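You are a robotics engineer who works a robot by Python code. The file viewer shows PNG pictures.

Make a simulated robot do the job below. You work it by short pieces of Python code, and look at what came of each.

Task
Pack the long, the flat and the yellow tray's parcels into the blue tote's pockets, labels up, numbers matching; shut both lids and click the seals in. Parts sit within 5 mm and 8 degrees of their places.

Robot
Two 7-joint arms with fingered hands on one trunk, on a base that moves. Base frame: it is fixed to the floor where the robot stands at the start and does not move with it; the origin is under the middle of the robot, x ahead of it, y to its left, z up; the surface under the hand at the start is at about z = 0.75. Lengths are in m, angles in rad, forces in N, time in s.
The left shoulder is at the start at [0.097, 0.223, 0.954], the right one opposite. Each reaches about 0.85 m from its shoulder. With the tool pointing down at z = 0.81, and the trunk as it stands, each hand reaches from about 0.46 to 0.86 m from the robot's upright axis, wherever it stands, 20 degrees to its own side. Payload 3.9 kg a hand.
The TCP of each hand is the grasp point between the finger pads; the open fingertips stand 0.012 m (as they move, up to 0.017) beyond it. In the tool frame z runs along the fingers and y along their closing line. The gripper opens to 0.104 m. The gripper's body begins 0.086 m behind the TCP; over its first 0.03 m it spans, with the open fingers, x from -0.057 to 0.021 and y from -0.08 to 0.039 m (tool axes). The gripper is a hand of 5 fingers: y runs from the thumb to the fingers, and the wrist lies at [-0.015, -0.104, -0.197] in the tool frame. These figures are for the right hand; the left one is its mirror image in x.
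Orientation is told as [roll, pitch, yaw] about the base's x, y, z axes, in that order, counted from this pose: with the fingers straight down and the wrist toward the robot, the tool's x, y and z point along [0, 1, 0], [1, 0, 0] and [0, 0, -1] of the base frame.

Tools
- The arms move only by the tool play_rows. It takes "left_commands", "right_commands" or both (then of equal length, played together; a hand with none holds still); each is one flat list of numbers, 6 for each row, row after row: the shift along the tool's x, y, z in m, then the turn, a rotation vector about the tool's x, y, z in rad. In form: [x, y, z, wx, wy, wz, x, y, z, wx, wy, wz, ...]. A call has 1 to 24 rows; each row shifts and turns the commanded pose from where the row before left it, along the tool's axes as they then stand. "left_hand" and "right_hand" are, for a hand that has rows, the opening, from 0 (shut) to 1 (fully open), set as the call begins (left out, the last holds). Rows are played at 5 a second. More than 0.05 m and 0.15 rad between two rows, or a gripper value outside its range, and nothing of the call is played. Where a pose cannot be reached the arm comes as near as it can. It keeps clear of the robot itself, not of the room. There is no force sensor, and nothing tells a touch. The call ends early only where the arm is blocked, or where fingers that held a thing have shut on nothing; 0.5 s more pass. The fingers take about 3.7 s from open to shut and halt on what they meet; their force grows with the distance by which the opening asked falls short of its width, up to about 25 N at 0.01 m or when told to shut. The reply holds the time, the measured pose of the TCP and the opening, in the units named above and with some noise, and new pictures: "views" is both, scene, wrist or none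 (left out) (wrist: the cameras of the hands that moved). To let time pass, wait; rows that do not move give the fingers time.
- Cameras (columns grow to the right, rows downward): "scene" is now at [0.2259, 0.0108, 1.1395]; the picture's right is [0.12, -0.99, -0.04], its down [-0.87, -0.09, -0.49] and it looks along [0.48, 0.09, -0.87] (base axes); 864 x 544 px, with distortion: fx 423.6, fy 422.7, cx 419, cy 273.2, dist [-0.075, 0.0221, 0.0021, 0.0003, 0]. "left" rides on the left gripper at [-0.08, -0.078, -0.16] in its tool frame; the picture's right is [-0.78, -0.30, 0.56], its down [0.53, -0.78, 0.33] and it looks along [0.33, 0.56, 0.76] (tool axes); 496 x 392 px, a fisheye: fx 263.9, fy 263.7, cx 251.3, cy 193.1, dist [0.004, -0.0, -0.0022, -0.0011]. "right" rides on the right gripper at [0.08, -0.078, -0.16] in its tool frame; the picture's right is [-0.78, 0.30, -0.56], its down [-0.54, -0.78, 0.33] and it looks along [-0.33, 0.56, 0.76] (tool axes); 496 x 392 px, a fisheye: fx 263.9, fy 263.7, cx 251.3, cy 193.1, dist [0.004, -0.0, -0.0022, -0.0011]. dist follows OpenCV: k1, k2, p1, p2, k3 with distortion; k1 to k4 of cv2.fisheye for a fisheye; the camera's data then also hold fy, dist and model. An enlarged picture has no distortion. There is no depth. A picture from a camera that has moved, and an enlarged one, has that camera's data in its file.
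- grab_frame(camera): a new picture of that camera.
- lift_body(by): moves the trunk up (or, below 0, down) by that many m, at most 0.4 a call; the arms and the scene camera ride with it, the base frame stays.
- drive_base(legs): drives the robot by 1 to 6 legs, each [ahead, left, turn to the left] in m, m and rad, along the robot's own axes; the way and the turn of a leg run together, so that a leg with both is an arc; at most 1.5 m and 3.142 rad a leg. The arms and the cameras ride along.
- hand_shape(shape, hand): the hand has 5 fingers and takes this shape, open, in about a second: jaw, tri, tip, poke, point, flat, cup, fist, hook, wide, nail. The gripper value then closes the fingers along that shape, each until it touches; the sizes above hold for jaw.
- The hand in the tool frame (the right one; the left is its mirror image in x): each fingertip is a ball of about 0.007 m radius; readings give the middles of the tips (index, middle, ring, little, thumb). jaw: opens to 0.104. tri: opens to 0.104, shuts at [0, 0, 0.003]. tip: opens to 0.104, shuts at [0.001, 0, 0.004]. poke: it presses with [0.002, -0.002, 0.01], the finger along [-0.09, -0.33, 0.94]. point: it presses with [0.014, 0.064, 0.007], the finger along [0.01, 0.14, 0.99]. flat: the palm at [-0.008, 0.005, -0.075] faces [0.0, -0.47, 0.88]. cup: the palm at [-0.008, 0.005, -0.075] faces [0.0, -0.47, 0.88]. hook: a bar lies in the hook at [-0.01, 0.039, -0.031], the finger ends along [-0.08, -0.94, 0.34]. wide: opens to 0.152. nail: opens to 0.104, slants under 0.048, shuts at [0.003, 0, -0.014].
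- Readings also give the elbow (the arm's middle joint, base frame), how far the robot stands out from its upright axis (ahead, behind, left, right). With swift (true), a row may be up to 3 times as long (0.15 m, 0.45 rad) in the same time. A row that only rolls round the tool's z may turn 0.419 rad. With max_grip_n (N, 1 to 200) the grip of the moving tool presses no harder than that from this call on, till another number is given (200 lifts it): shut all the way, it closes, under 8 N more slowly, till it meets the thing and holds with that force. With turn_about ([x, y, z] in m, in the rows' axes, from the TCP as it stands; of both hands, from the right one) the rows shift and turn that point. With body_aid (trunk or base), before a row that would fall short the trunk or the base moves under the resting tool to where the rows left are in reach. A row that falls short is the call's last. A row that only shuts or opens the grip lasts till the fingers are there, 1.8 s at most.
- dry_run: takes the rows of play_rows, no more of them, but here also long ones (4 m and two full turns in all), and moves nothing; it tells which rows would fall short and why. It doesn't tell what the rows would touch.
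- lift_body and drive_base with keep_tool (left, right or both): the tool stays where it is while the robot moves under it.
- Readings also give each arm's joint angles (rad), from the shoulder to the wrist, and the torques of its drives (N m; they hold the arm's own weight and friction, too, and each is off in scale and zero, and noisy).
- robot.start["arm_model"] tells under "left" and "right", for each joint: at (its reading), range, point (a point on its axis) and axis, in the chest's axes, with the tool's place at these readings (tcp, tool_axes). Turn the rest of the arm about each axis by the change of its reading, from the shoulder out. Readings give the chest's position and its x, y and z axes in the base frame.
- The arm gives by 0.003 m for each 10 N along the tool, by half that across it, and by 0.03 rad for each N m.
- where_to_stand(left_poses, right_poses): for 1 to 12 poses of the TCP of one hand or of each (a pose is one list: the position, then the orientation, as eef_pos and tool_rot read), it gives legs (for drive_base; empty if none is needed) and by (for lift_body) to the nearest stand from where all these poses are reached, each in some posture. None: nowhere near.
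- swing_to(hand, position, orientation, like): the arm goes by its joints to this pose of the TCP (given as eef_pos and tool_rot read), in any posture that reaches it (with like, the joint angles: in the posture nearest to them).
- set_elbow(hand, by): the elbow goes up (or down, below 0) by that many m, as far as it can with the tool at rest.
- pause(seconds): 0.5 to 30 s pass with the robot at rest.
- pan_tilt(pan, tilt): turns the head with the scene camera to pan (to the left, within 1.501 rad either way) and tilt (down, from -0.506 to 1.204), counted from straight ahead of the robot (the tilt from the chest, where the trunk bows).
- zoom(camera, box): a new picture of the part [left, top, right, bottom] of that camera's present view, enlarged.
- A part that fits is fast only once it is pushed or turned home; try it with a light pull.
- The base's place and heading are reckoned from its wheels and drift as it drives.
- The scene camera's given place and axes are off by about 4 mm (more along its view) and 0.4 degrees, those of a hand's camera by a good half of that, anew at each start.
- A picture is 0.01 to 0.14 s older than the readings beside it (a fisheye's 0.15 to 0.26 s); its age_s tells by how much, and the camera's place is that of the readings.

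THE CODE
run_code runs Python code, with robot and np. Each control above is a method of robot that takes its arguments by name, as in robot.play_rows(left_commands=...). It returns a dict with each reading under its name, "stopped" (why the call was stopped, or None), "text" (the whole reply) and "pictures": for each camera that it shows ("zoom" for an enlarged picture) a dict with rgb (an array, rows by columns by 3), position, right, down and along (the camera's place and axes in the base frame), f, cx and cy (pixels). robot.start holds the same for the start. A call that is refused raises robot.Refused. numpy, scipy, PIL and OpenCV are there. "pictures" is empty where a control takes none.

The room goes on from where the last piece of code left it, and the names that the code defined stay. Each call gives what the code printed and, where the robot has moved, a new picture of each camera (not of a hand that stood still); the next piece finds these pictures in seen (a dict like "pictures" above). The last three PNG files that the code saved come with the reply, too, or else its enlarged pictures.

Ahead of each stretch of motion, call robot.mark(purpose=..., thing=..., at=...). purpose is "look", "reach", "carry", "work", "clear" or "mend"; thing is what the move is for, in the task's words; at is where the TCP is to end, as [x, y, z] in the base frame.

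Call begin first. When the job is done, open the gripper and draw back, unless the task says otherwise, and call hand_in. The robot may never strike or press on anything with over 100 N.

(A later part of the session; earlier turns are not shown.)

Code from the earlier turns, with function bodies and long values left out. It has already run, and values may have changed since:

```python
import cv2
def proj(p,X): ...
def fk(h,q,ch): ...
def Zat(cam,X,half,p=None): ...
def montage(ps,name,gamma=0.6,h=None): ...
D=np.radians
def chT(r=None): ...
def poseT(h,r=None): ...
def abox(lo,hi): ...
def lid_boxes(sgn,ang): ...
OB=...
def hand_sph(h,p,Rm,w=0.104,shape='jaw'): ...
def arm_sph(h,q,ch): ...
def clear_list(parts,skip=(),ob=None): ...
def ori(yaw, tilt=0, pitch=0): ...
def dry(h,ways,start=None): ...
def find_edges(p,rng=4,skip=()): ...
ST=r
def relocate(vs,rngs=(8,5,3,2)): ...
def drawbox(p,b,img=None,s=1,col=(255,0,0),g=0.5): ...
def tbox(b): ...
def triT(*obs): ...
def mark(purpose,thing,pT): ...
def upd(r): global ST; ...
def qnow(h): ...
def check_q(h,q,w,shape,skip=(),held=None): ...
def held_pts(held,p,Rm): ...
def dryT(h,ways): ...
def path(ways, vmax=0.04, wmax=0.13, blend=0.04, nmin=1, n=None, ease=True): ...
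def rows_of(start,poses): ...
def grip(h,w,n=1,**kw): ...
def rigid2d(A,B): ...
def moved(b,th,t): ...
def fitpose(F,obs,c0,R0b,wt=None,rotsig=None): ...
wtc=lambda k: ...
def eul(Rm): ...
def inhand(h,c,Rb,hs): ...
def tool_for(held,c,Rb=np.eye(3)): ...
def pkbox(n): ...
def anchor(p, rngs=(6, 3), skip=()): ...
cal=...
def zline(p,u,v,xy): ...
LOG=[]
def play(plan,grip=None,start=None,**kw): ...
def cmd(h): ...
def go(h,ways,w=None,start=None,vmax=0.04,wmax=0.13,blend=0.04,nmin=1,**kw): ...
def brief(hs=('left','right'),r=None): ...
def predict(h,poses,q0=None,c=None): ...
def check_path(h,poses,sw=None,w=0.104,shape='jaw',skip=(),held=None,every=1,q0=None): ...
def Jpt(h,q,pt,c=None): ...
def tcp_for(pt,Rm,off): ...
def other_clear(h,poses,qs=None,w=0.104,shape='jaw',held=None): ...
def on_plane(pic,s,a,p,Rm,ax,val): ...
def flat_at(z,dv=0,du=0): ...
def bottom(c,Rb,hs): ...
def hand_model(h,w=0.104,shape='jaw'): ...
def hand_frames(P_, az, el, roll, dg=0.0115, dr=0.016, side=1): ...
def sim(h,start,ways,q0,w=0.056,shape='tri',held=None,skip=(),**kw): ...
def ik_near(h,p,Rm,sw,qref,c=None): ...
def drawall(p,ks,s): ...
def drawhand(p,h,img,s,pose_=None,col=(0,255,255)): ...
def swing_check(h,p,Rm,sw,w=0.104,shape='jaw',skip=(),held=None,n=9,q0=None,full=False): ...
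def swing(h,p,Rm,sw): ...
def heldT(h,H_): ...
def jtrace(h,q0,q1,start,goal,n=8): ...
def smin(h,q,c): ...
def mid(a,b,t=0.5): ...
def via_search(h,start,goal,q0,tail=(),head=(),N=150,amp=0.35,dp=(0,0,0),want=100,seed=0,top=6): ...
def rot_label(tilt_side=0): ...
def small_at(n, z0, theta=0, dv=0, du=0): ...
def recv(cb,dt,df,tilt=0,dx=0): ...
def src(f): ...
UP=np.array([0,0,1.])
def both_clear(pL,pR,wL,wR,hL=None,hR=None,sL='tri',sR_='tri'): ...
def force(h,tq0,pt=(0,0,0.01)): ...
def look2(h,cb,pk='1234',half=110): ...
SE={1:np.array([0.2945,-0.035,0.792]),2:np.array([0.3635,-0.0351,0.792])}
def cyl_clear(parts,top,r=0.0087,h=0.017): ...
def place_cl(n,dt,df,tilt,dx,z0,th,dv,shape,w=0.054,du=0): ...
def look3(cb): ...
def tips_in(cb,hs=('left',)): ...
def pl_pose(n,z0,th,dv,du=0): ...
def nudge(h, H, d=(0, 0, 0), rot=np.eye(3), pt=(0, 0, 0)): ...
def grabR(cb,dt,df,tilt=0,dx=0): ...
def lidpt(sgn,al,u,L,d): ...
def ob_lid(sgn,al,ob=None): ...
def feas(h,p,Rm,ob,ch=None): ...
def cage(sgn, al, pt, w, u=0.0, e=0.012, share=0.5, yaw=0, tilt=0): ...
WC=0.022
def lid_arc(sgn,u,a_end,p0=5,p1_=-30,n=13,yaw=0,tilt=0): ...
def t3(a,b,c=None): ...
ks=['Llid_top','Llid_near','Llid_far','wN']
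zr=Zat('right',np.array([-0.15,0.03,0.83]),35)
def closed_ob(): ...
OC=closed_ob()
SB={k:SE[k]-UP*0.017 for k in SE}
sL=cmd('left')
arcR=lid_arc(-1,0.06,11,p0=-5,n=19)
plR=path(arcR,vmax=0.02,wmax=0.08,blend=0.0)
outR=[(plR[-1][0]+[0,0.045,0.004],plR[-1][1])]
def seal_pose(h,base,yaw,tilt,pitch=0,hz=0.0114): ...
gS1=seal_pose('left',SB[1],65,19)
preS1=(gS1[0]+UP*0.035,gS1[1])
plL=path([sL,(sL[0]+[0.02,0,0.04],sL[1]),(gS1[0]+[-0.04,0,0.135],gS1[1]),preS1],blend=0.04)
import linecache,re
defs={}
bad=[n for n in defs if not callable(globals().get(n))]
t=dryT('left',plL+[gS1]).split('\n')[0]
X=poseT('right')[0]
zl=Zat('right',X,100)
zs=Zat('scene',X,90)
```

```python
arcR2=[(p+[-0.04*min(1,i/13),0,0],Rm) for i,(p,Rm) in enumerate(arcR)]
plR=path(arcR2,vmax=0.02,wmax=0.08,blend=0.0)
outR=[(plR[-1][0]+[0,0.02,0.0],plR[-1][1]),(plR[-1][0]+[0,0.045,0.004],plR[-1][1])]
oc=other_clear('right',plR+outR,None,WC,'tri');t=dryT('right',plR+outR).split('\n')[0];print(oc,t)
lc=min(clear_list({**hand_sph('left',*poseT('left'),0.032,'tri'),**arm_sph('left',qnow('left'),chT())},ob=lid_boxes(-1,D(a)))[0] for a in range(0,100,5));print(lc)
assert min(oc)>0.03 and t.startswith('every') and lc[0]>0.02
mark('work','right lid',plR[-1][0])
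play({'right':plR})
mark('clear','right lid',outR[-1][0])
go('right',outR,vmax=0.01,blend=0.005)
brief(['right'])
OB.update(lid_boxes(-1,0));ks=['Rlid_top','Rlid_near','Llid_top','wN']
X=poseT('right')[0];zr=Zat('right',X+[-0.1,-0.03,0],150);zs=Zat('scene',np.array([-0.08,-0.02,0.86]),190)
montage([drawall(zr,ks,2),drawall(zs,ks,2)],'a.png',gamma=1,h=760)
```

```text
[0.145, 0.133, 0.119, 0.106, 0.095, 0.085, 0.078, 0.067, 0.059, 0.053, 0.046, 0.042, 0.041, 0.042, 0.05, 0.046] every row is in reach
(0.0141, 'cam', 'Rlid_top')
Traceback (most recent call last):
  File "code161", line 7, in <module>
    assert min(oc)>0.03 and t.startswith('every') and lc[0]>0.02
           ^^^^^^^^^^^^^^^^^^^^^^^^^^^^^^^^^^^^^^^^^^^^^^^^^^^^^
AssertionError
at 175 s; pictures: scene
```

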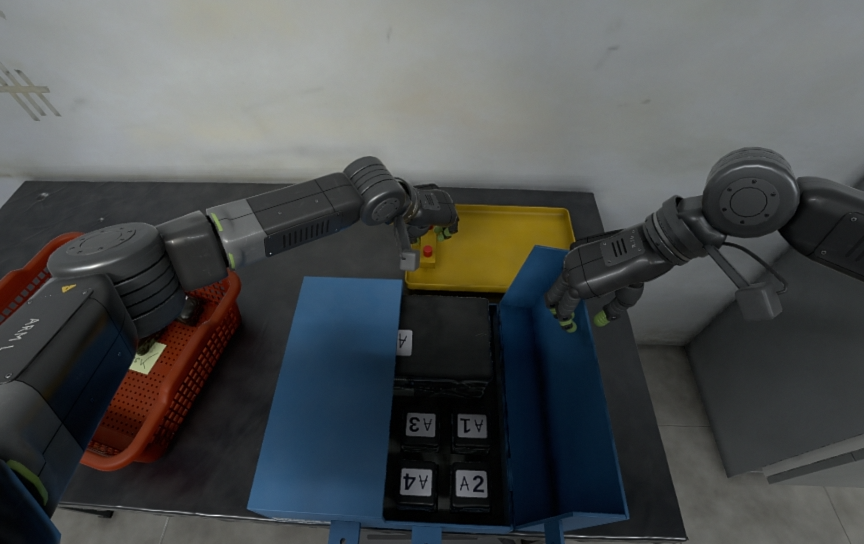

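```python
S=hand_sph('left',*poseT('left'),0.032,'tri')['cam'][-1];print(np.round(S,4))
ims=[]
for cam,half in(('right',50),('scene',60)):
    z=Zat(cam,S[:3],half);img=None
    for a in (10,20,30):img=drawbox(z,lid_boxes(-1,D(a))['Rlid_far'],img,s=2)
    c_=cal(z);q=(proj(c_,S[:3])[0]+0.5)*2-0.5;cv2.circle(img,tuple(np.round(q).astype(int).tolist()),int(S[3]*c_['f']*2/((S[:3]-c_['position'])@c_['along'])),(0,255,255),2);ims.append(img)
montage(ims,'a.png',gamma=1,h=700)
```

```text
[ 0.1376 -0.0142  0.9566  0.024 ]
at 175 s; pictures: a.png
```

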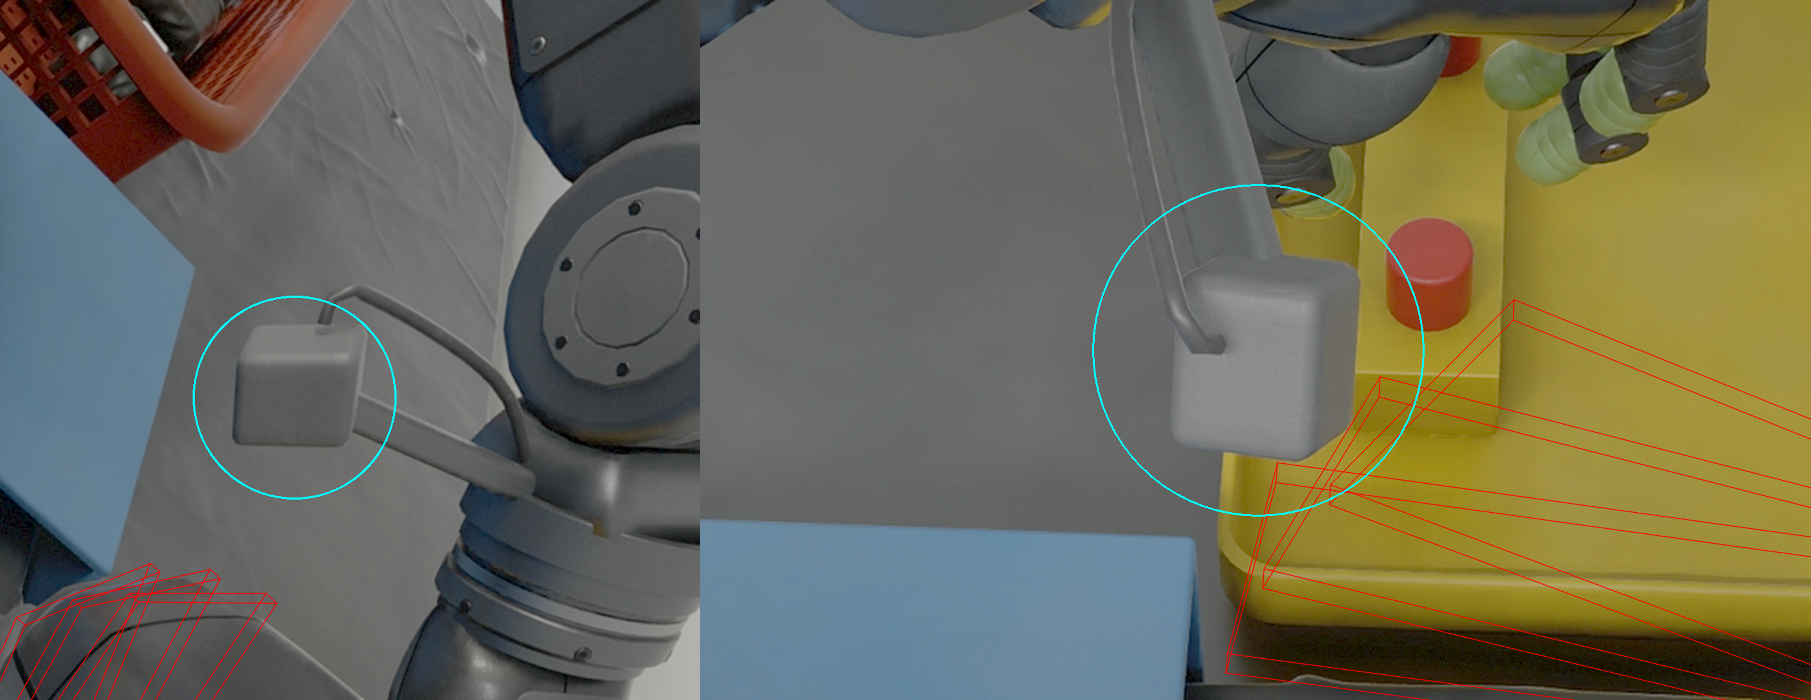

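```python
mark('work','right lid',plR[-1][0])
r=play({'right':plR})
if not r['stopped']:
    mark('clear','right lid',outR[-1][0])
    go('right',outR,vmax=0.01,blend=0.005)
brief(['right'])
OB.update(lid_boxes(-1,0));ks=['Rlid_top','Rlid_near','Llid_top','wN']
X=poseT('right')[0];zr=Zat('right',X+[-0.1,-0.03,0],150);zs=Zat('scene',np.array([-0.08,-0.02,0.86]),190)
montage([drawall(zr,ks,2),drawall(zs,ks,2)],'a.png',gamma=1,h=760)
def drawcyl(p,c,ax,r,hs_,img=None,s=2,col=(0,255,0),g=0.6):
    p=cal(p)
    if img is None: img=cv2.resize((255*(p['rgb']/255.)**g).astype(np.uint8),None,fx=s,fy=s,interpolation=cv2.INTER_CUBIC)
    a=np.cross(ax,[0.3,1,0.1]);a/=np.linalg.norm(a);b=np.cross(ax,a);t=np.linspace(0,2*np.pi,40)[:,None]
    for h_ in hs_:
        q=(proj(p,c+ax*h_+r*(np.cos(t)*a+np.sin(t)*b))+0.5)*s-0.5;cv2.polylines(img,[np.round(q*16).astype(np.int32)],False,col,1,cv2.LINE_AA,4)
    return img
zl=Zat('left',SE[1],50);zs=Zat('scene',SE[1],50)
montage([drawcyl(zl,SB[2],UP,0.0087,(0,0.017),drawcyl(zl,SB[1],UP,0.0087,(0,0.017))),drawcyl(zs,SB[1],UP,0.0087,(0,0.017))],'b.png',gamma=1,h=760)
```

```text
right err mm [0.3 0.4 1.1] deg [ 0.09 -0.2  -0.15]
["right joints allow a turn about the tool's z of: [2.269, -1.222]"]
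right err mm [-0.7  0.1  2.9] deg [-0.08 -0.15 -0.18]
["right joints allow a turn about the tool's z of: [1.92, -0.873]"]
right T [0.0193 0.007  0.9028] rpy [-0.2 30.1 89.7] w 0.0224 tri sw 84 q [ 1.388  0.152 -1.62   1.813  1.333 -1.422  0.148] 
   tips [[0.0093, 0.0177, 0.0042], [-0.0084, 0.0177, 0.0045], [-0.025, -0.0065, -0.055], [-0.0359, -0.0083, -0.0625], [0.0006, -0.0185, 0.0037]] tq [14.2, -0.56, 7.51, 1.33, -0.04, 0.34, -0.09]
t 180.9 chestT [-0.3116 -0.0505  1.2048]
at 181 s; pictures: scene, right, a.png, b.png
```

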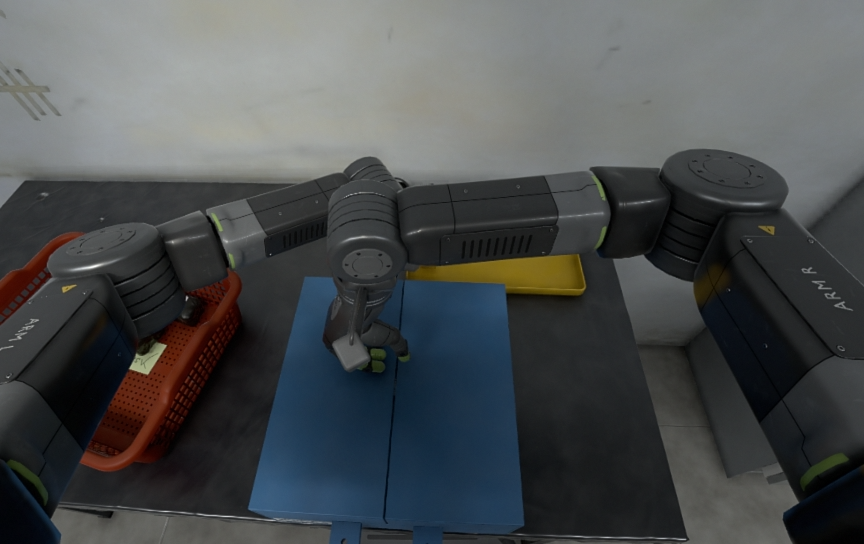

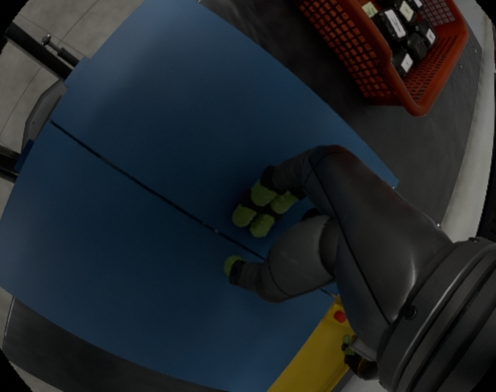

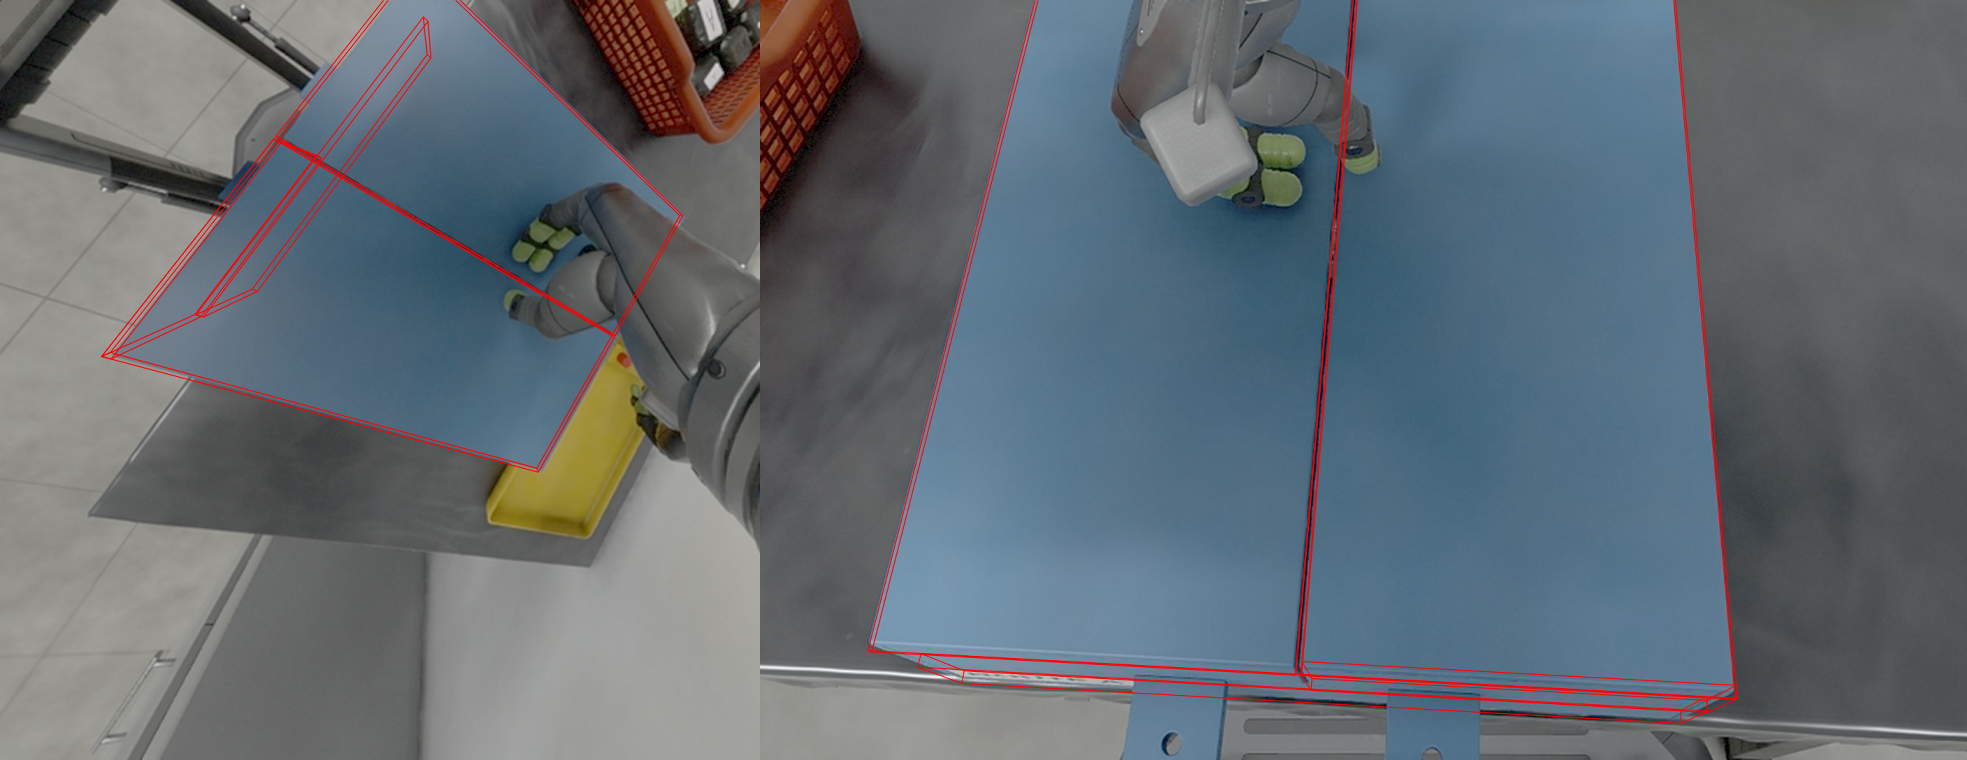

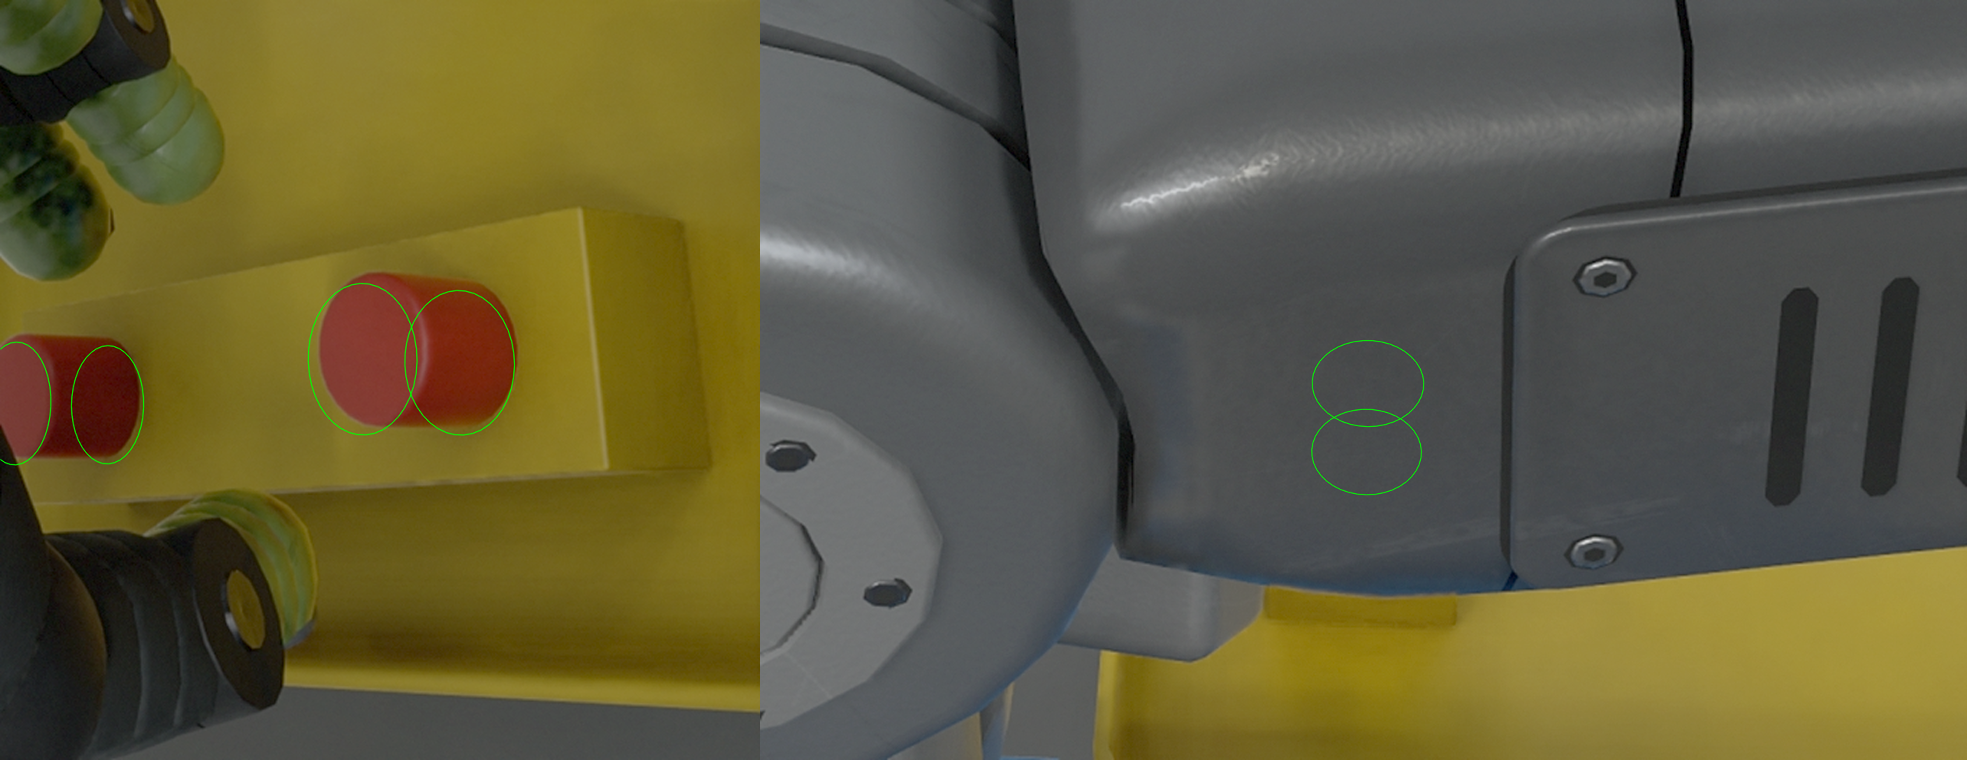

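```python
for k in list(OB):
    if k.startswith('p') or k in('insert','wN','wF','wL','wR') or 'lid' in k or k.startswith('tab') and k!='table':OB.pop(k)
for k in('lids','tab1','tab-1'):OB[k]=OC[k]
print(list(OB))
gS2=seal_pose('right',SB[2],58,19);wS2=(gS2[0]+[-0.02,-0.125,0.075],gS2[1])
sR=cmd('right')
plR=path([sR,(sR[0]+[0.02,-0.11,0.035],mid(sR,wS2)[1]),(np.array([0.2,-0.18,0.93]),gS2[1]),wS2],blend=0.06)
oc=other_clear('right',plR,None,0.032,'tri');print(oc)
q=sim('right',sR,plR,qnow('right'),0.032);sim('right',wS2,[(gS2[0]+UP*0.035,gS2[1]),gS2],q,0.032,skip=('seal1','seal2'))
t=dryT('right',plR).split('\n')[0];print(t);assert t.startswith('every') and min(oc)>0.03
mark('reach','second seal',gS2[0])
play({'right':plR},{'right':0.032})
brief(['left','right'])
def look_seal(h,base,ax=UP,extra=None):
    o='right' if h=='left' else 'left';X=base+ax*0.008
    z1=Zat(h,X,45);z2=Zat('scene',X,45);z3=Zat(o,X,32)
    ims=[drawhand(z,h,drawcyl(z,base,ax,0.0087,(0,HH)),2) for z in(z1,z2,z3)]
    ims[1]=ims[1][:,320:1408]
    montage(ims,'a.png',gamma=1,h=640);return z1,z2,z3
HH=0.016
z1,z2,z3=look_seal('left',SB[1])
```

```text
['table', 'wall', 'trayN', 'trayF', 'trayL', 'trayR', 'trayfloor', 'holder', 'seal1', 'seal2', 'basket', 'lids', 'tab1', 'tab-1']
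[0.051, 0.037, 0.037, 0.034, 0.032, 0.049, 0.07, 0.077, 0.062, 0.045, 0.035, 0.036, 0.038]
   right n13 sw 84->88 jmin 0.30 dq 0.18 arm 0.158 body 0.108 err 0.000 (0.0135, 'middle', 'lids') [ 1.29  0.56 -1.55  1.27  1.19 -0.67 -0.25]
   right n6 sw 88->84 jmin 0.51 dq 0.13 arm 0.087 body 0.222 err 0.000 (0.0039, 'index', 'holder') [ 1.19  0.11 -1.57  0.77  1.16 -0.56 -0.28]
every row is in reach
right err mm [0.3 1.6 0.1] deg [ 0.22  0.24 -0.  ]
["right joints allow a turn about the tool's z of: [1.92, -1.047]"]
left T [ 0.2956 -0.0339  0.8237] rpy [ 19.2   0.  -64.9] w 0.0311 tri sw 79 q [ 1.169  0.29  -1.484  1.225  1.012 -0.702 -0.243] 
   tips [[-0.0088, 0.0225, 0.0041], [0.0084, 0.0228, 0.0042], [0.0254, -0.0066, -0.0545], [0.0362, -0.0082, -0.0622], [-0.0004, -0.0236, 0.003]] tq [15.35, -0.39, 7.98, 2.18, 0.03, 0.97, 0.01]
right T [ 0.3423 -0.159   0.8643] rpy [-18.7  -0.1  58. ] w 0.0306 tri sw 88 q [ 1.299  0.56  -1.548  1.283  1.187 -0.675 -0.239] 
   tips [[0.009, 0.023, 0.0037], [-0.0087, 0.0237, 0.0037], [-0.025, -0.0065, -0.055], [-0.0359, -0.0083, -0.0625], [0.0, -0.0242, 0.0025]] tq [17.09, -0.1, 7.28, 0.54, -0.22, 0.9, 0.09]
t 184.4 chestT [-0.311  -0.0508  1.2051]
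at 184 s; pictures: scene, right, a.png
```

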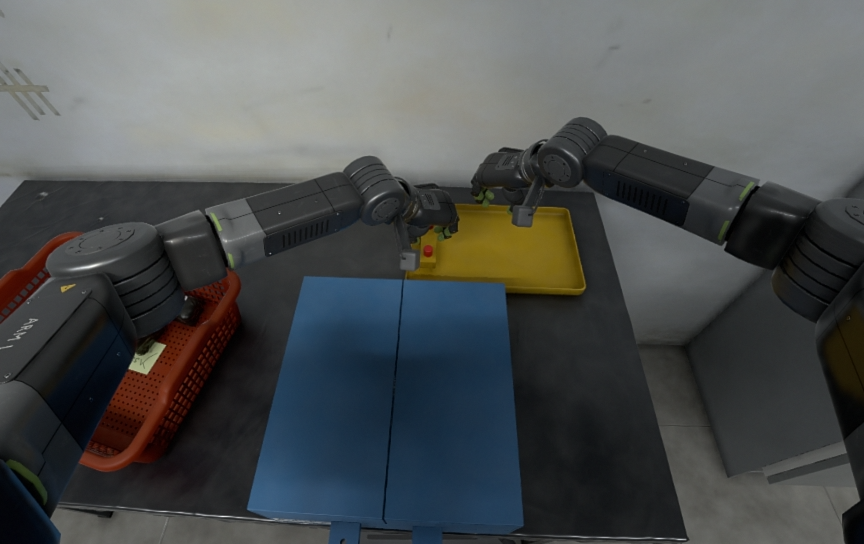

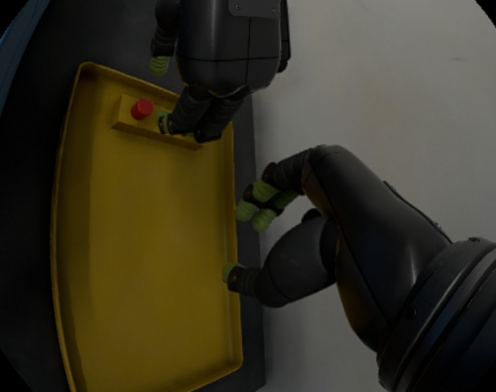

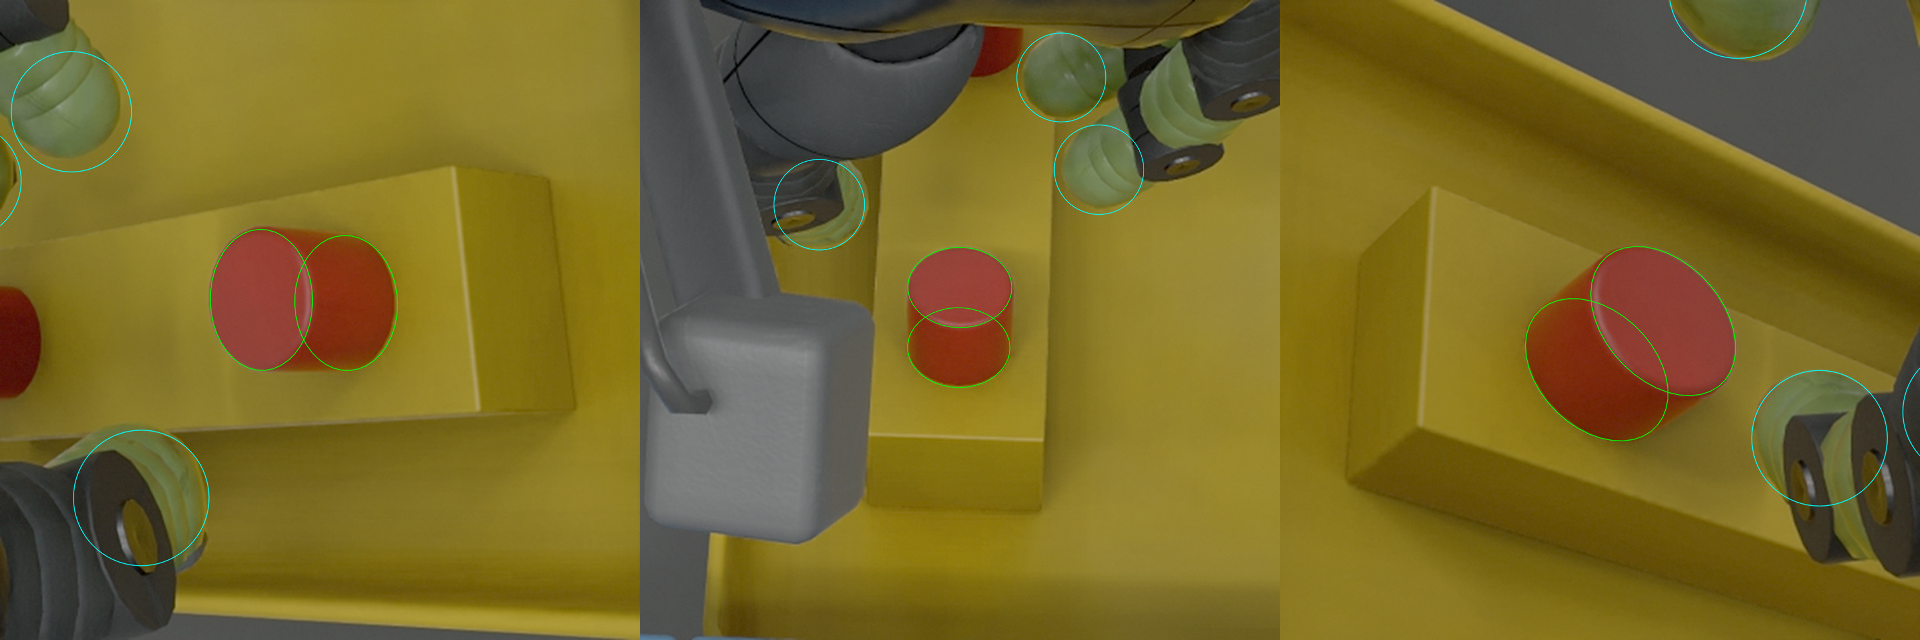

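```python
HZ=0.0107
gS1=seal_pose('left',SB[1],65,19,hz=HZ)
mark('reach','first seal',gS1[0])
go('left',[(gS1[0]+[-0.0018,0,0.0003],gS1[1])],w=0.027,vmax=0.016)
brief(['left'])
def seal_off(h,g):
    p,Rm=poseT(h);e=p-g[0];y=g[1][:,1];x=np.cross(y,UP);x/=np.linalg.norm(x);print('off T',np.round(e*1000,1),'x %.1f y %.1f z %.1f'%(e@x*1000,e@y*1000,e[2]*1000));return e
e=seal_off('left',gS1)
z1,z2,z3=look_seal('left',SB[1])
```

```text
left err mm [ 1.1 -0.1 -0.1] deg [ 0.08 -0.18  0.1 ]
["left joints allow a turn about the tool's z of: [0.873, -1.92]"]
left T [ 0.2924 -0.0344  0.7887] rpy [ 19.2   0.  -64.9] w 0.0261 tri sw 78 q [ 1.115  0.265 -1.492  1.159  0.991 -0.641 -0.269] 
   tips [[-0.0087, 0.0203, 0.0046], [0.009, 0.0207, 0.0045], [0.0254, -0.0066, -0.0545], [0.0366, -0.0085, -0.0614], [-0.0005, -0.0222, 0.0028]] tq [15.28, 0.07, 7.46, 2.59, -0.03, 1.03, -0.03]
t 185.6 chestT [-0.311  -0.0508  1.2051]
off T [-0.7 -0.1  0.2] x 0.6 y -0.2 z 0.2
at 186 s; pictures: scene, left, a.png
```

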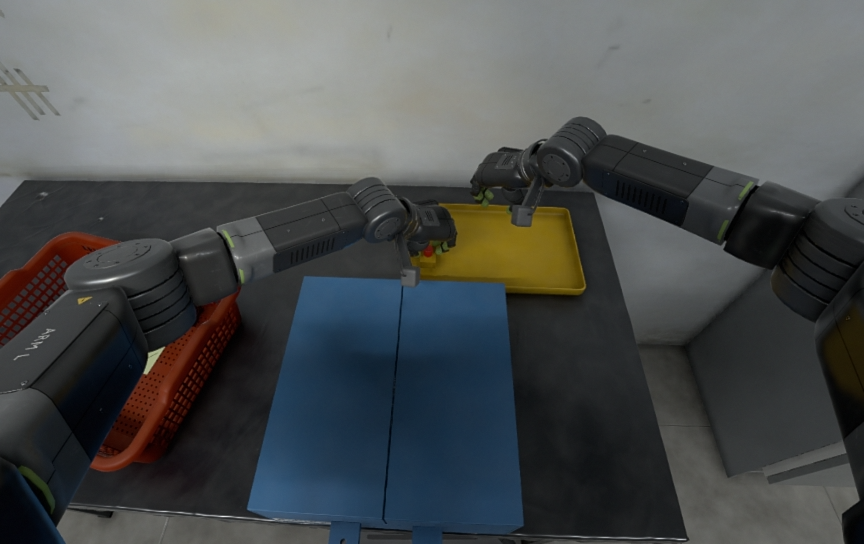

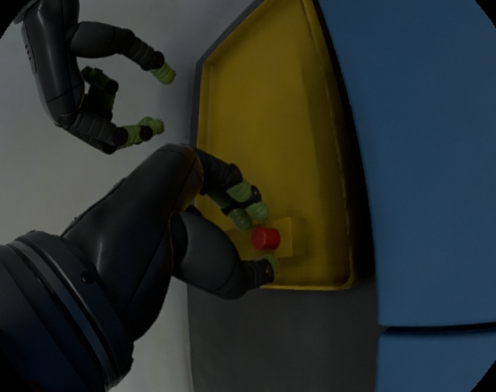

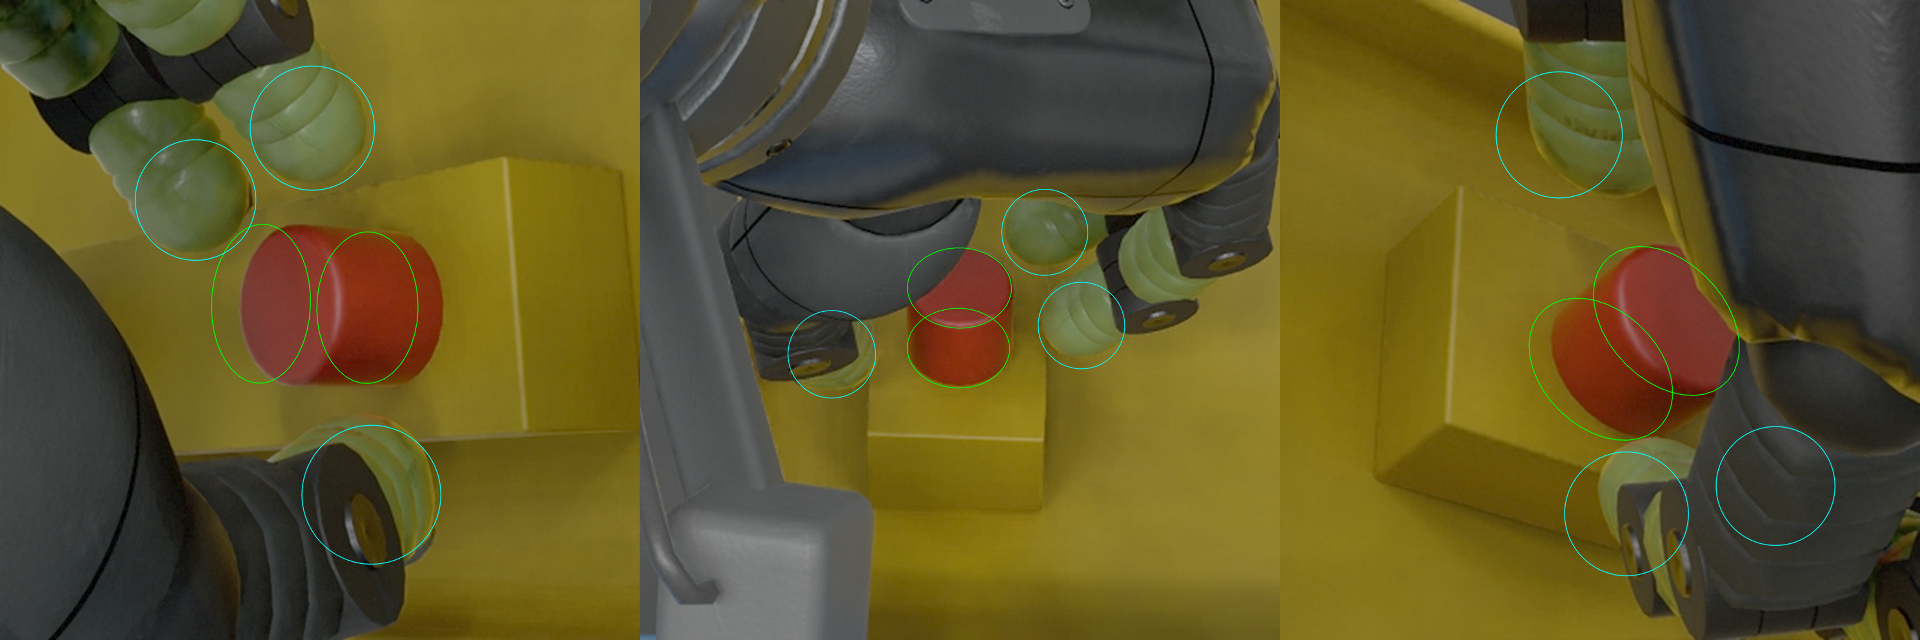

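```python
z1,z2,z3=look_seal('left',SB[1])
for h in('left','right'):print(h,np.round(poseT(h)[0],4),np.round(fk(h,qnow(h),chT())[0],4),np.round(cmd(h)[0],4))
E=[np.round((fk(l[0],l[4],l[5])[0]-l[3][-1][0])*1000,1) for l in LOG[-24:]]
for l,e in zip(LOG[-24:],E):print(l[0],e,np.round(l[3][-1][0],3))
```

```text
left [ 0.2924 -0.0344  0.7887] [ 0.2916 -0.0334  0.7923] [ 0.2913 -0.0343  0.7888]
right [ 0.3414 -0.1587  0.8646] [ 0.3407 -0.1586  0.8684] [ 0.342  -0.1606  0.8642]
right [-1.9 -1.1  0.8] [ 0.316 -0.26   0.787]
left [-3.7 -0.6  0.1] [ 0.156 -0.015  1.155]
right [-1.8 -1.5  0.7] [ 0.183 -0.08   1.148]
left [-6.  -1.6 -0.9] [ 0.175 -0.057  1.15 ]
left [-4.9 -1.1 -0.5] [ 0.177 -0.058  1.153]
left [-0.3  0.4  0.6] [-0.034 -0.1    0.824]
right [-1.2  3.   1.5] [ 0.391 -0.184  0.837]
left [ 0.7  0.9 -0.7] [-0.035 -0.101  0.801]
left [-2.4  0.5 -0.1] [-0.04  -0.071  0.966]
right [0.  0.1 0.4] [ 0.391 -0.185  0.793]
right [-0.9 -1.4  1.3] [ 0.391 -0.185  0.794]
right [-1.9 -0.4  2.9] [ 0.356 -0.16   0.944]
right [-2.4  0.9  0.5] [-0.034 -0.036  0.817]
right [-2.7  0.2  0.8] [-0.034 -0.037  0.795]
right [-1.6  0.2  0.7] [ 0.001 -0.057  0.96 ]
left [ 0.3 -1.   1.3] [0.06  0.234 0.947]
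left [-0.9 -0.4  1. ] [0.06  0.033 0.89 ]
left [-2.1 -0.5  0.7] [ 0.06  -0.007  0.892]
left [ 1.3 -1.1  0.6] [ 0.293 -0.034  0.824]
right [-1.5 -3.   0.4] [ 0.06  -0.236  0.947]
right [-1.4 -0.5  2.1] [ 0.02  -0.038  0.896]
right [-0.3 -0.5  1.4] [0.02  0.007 0.9  ]
right [-2.4  2.4  3. ] [ 0.342 -0.161  0.864]
left [0.3 0.9 3.4] [ 0.291 -0.034  0.789]
at 186 s; pictures: a.png
```

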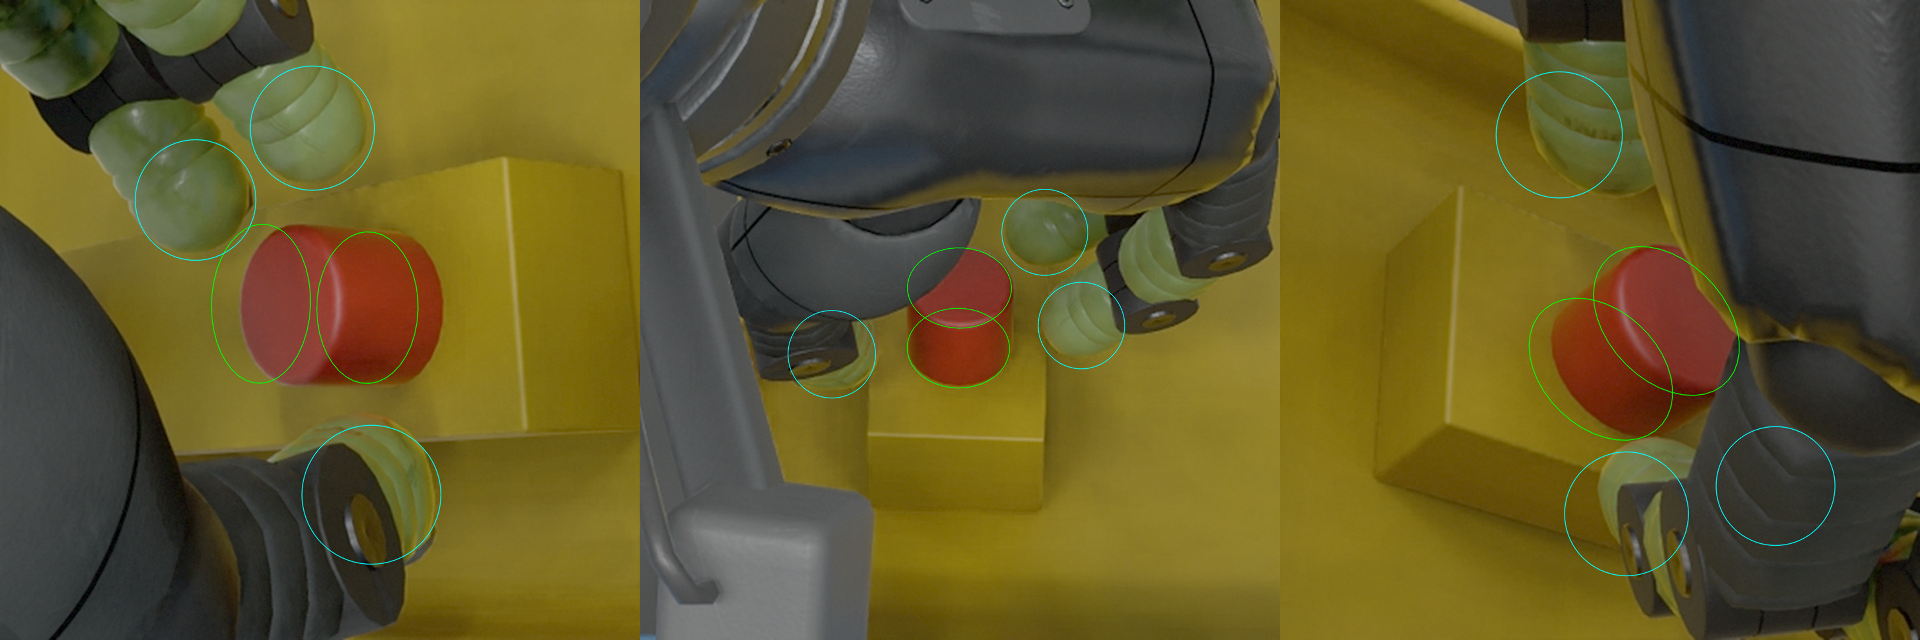

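```python
print({k:(v if np.size(v)<4 else '') for k,v in robot.grab_frame(camera='left')['pictures']['left'].items()})
print({k:(v if np.size(v)<4 else '') for k,v in robot.zoom(camera='left',box=[200,180,300,280])['pictures']['zoom'].items()})
upd(robot.pause(seconds=0.5))
z1,z2,z3=look_seal('left',SB[1])
for h in('left','right'):print(h,np.round(poseT(h)[0],4),np.round(fk(h,qnow(h),chT())[0],4),np.round(cmd(h)[0],4),qnow(h))
```

```text
{'position': array([0.5771, 0.0809, 0.913 ]), 'right': array([-0.6107,  0.1346, -0.7803]), 'down': array([ 0.3796,  0.9146, -0.1392]), 'along': array([ 0.6949, -0.3812, -0.6096]), 'f': 263.9, 'cx': 251.3, 'cy': 193.1, 'fy': 263.7, 'dist': '', 'model': 'fisheye', 'age_s': 0.242, 'rgb': ''}
{'position': array([0.5771, 0.0809, 0.913 ]), 'right': array([-0.6107,  0.1346, -0.7803]), 'down': array([ 0.3796,  0.9146, -0.1392]), 'along': array([ 0.6949, -0.3812, -0.6096]), 'f': 1246.5, 'cx': 254.2, 'cy': 63.3, 'age_s': 0.242, 'rgb': ''}
left [ 0.2925 -0.0343  0.7888] [ 0.2916 -0.0334  0.7923] [ 0.2913 -0.0343  0.7888] [ 1.115  0.265 -1.492  1.159  0.99  -0.641 -0.267]
right [ 0.3414 -0.1588  0.8646] [ 0.3406 -0.1586  0.8684] [ 0.342  -0.1606  0.8642] [ 1.3    0.559 -1.546  1.281  1.185 -0.677 -0.237]
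at 186 s; pictures: scene, a.png
```

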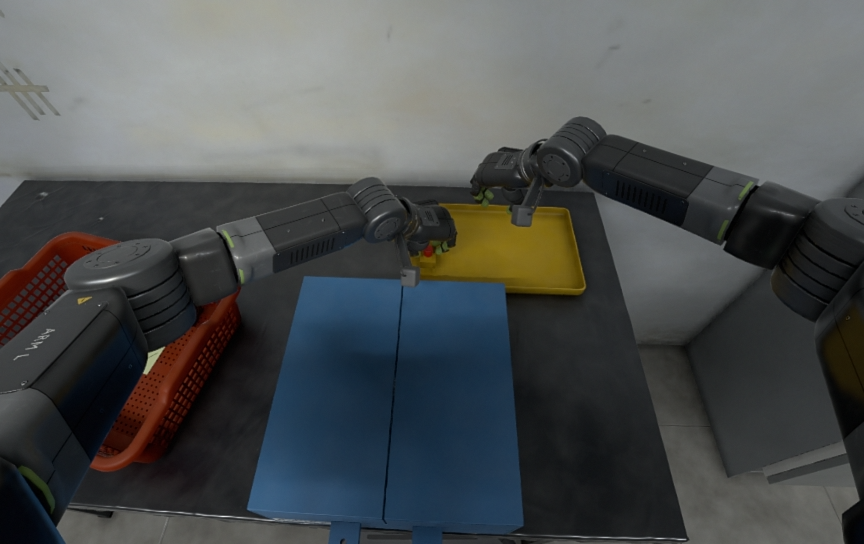

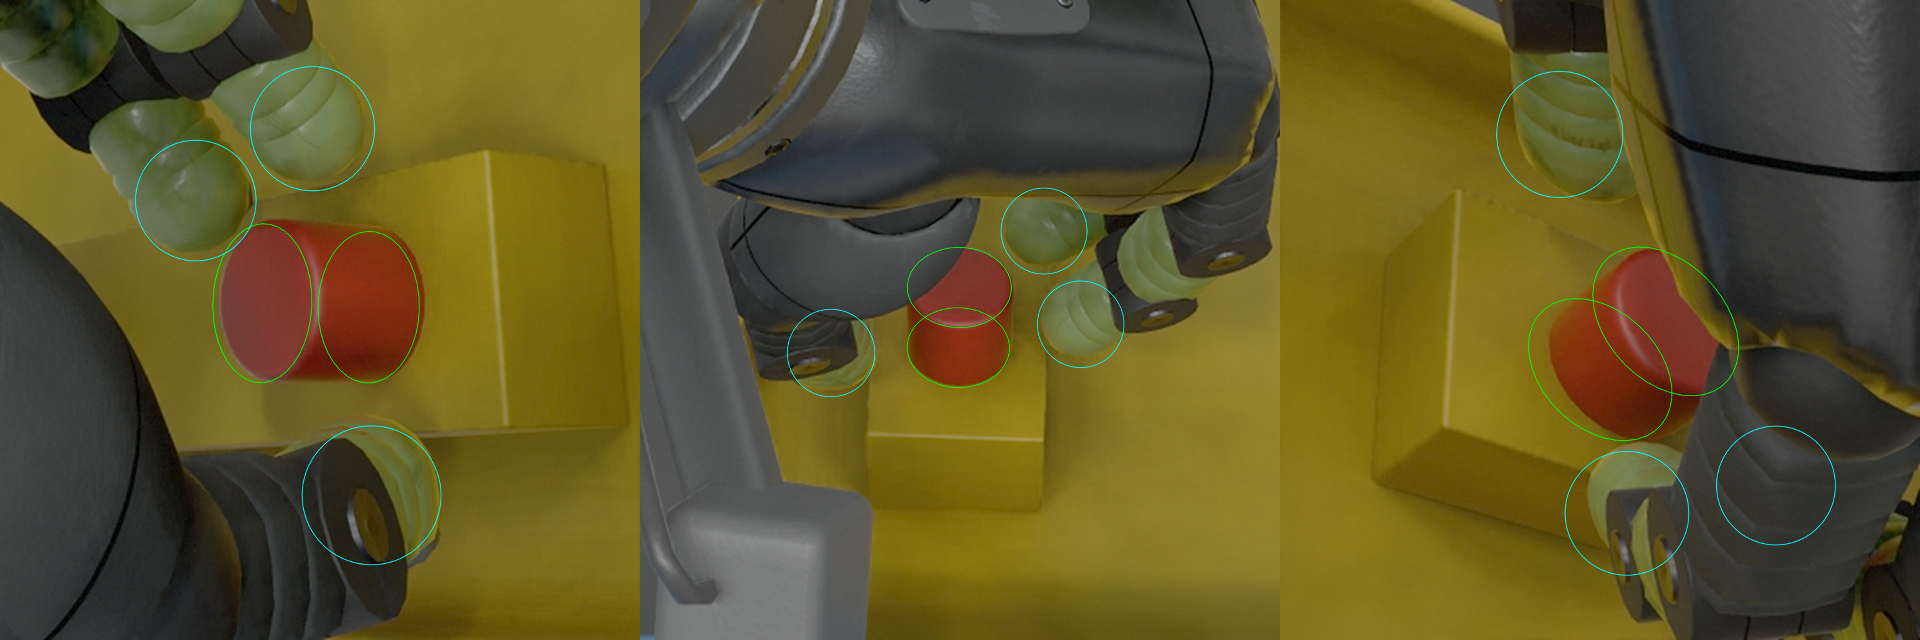

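```python
tq0=np.array(ST['left_joint torques'])
grip('left',0.0,max_grip_n=18)
brief(['left']);print(force('left',tq0));e=seal_off('left',gS1)
z1,z2,z3=look_seal('left',SB[1])
```

```text
left T [ 0.2922 -0.0344  0.789 ] rpy [ 19.2   0.  -64.9] w 0.0089 tri sw 78 q [ 1.115  0.265 -1.492  1.159  0.991 -0.641 -0.267] 
   tips [[-0.0083, 0.0111, 0.0037], [0.0099, 0.0134, 0.004], [0.0251, -0.007, -0.0607], [0.0356, -0.0077, -0.0669], [0.0002, -0.0125, 0.0032]] tq [15.51, 0.35, 7.47, 1.96, 0.05, 0.93, -0.11]
t 187.6 chestT [-0.3113 -0.051   1.2051]
[ 1.1 -0.1 -0.9]
off T [-0.9 -0.1  0.5] x 0.8 y -0.3 z 0.5
at 188 s; pictures: scene, left, a.png
```

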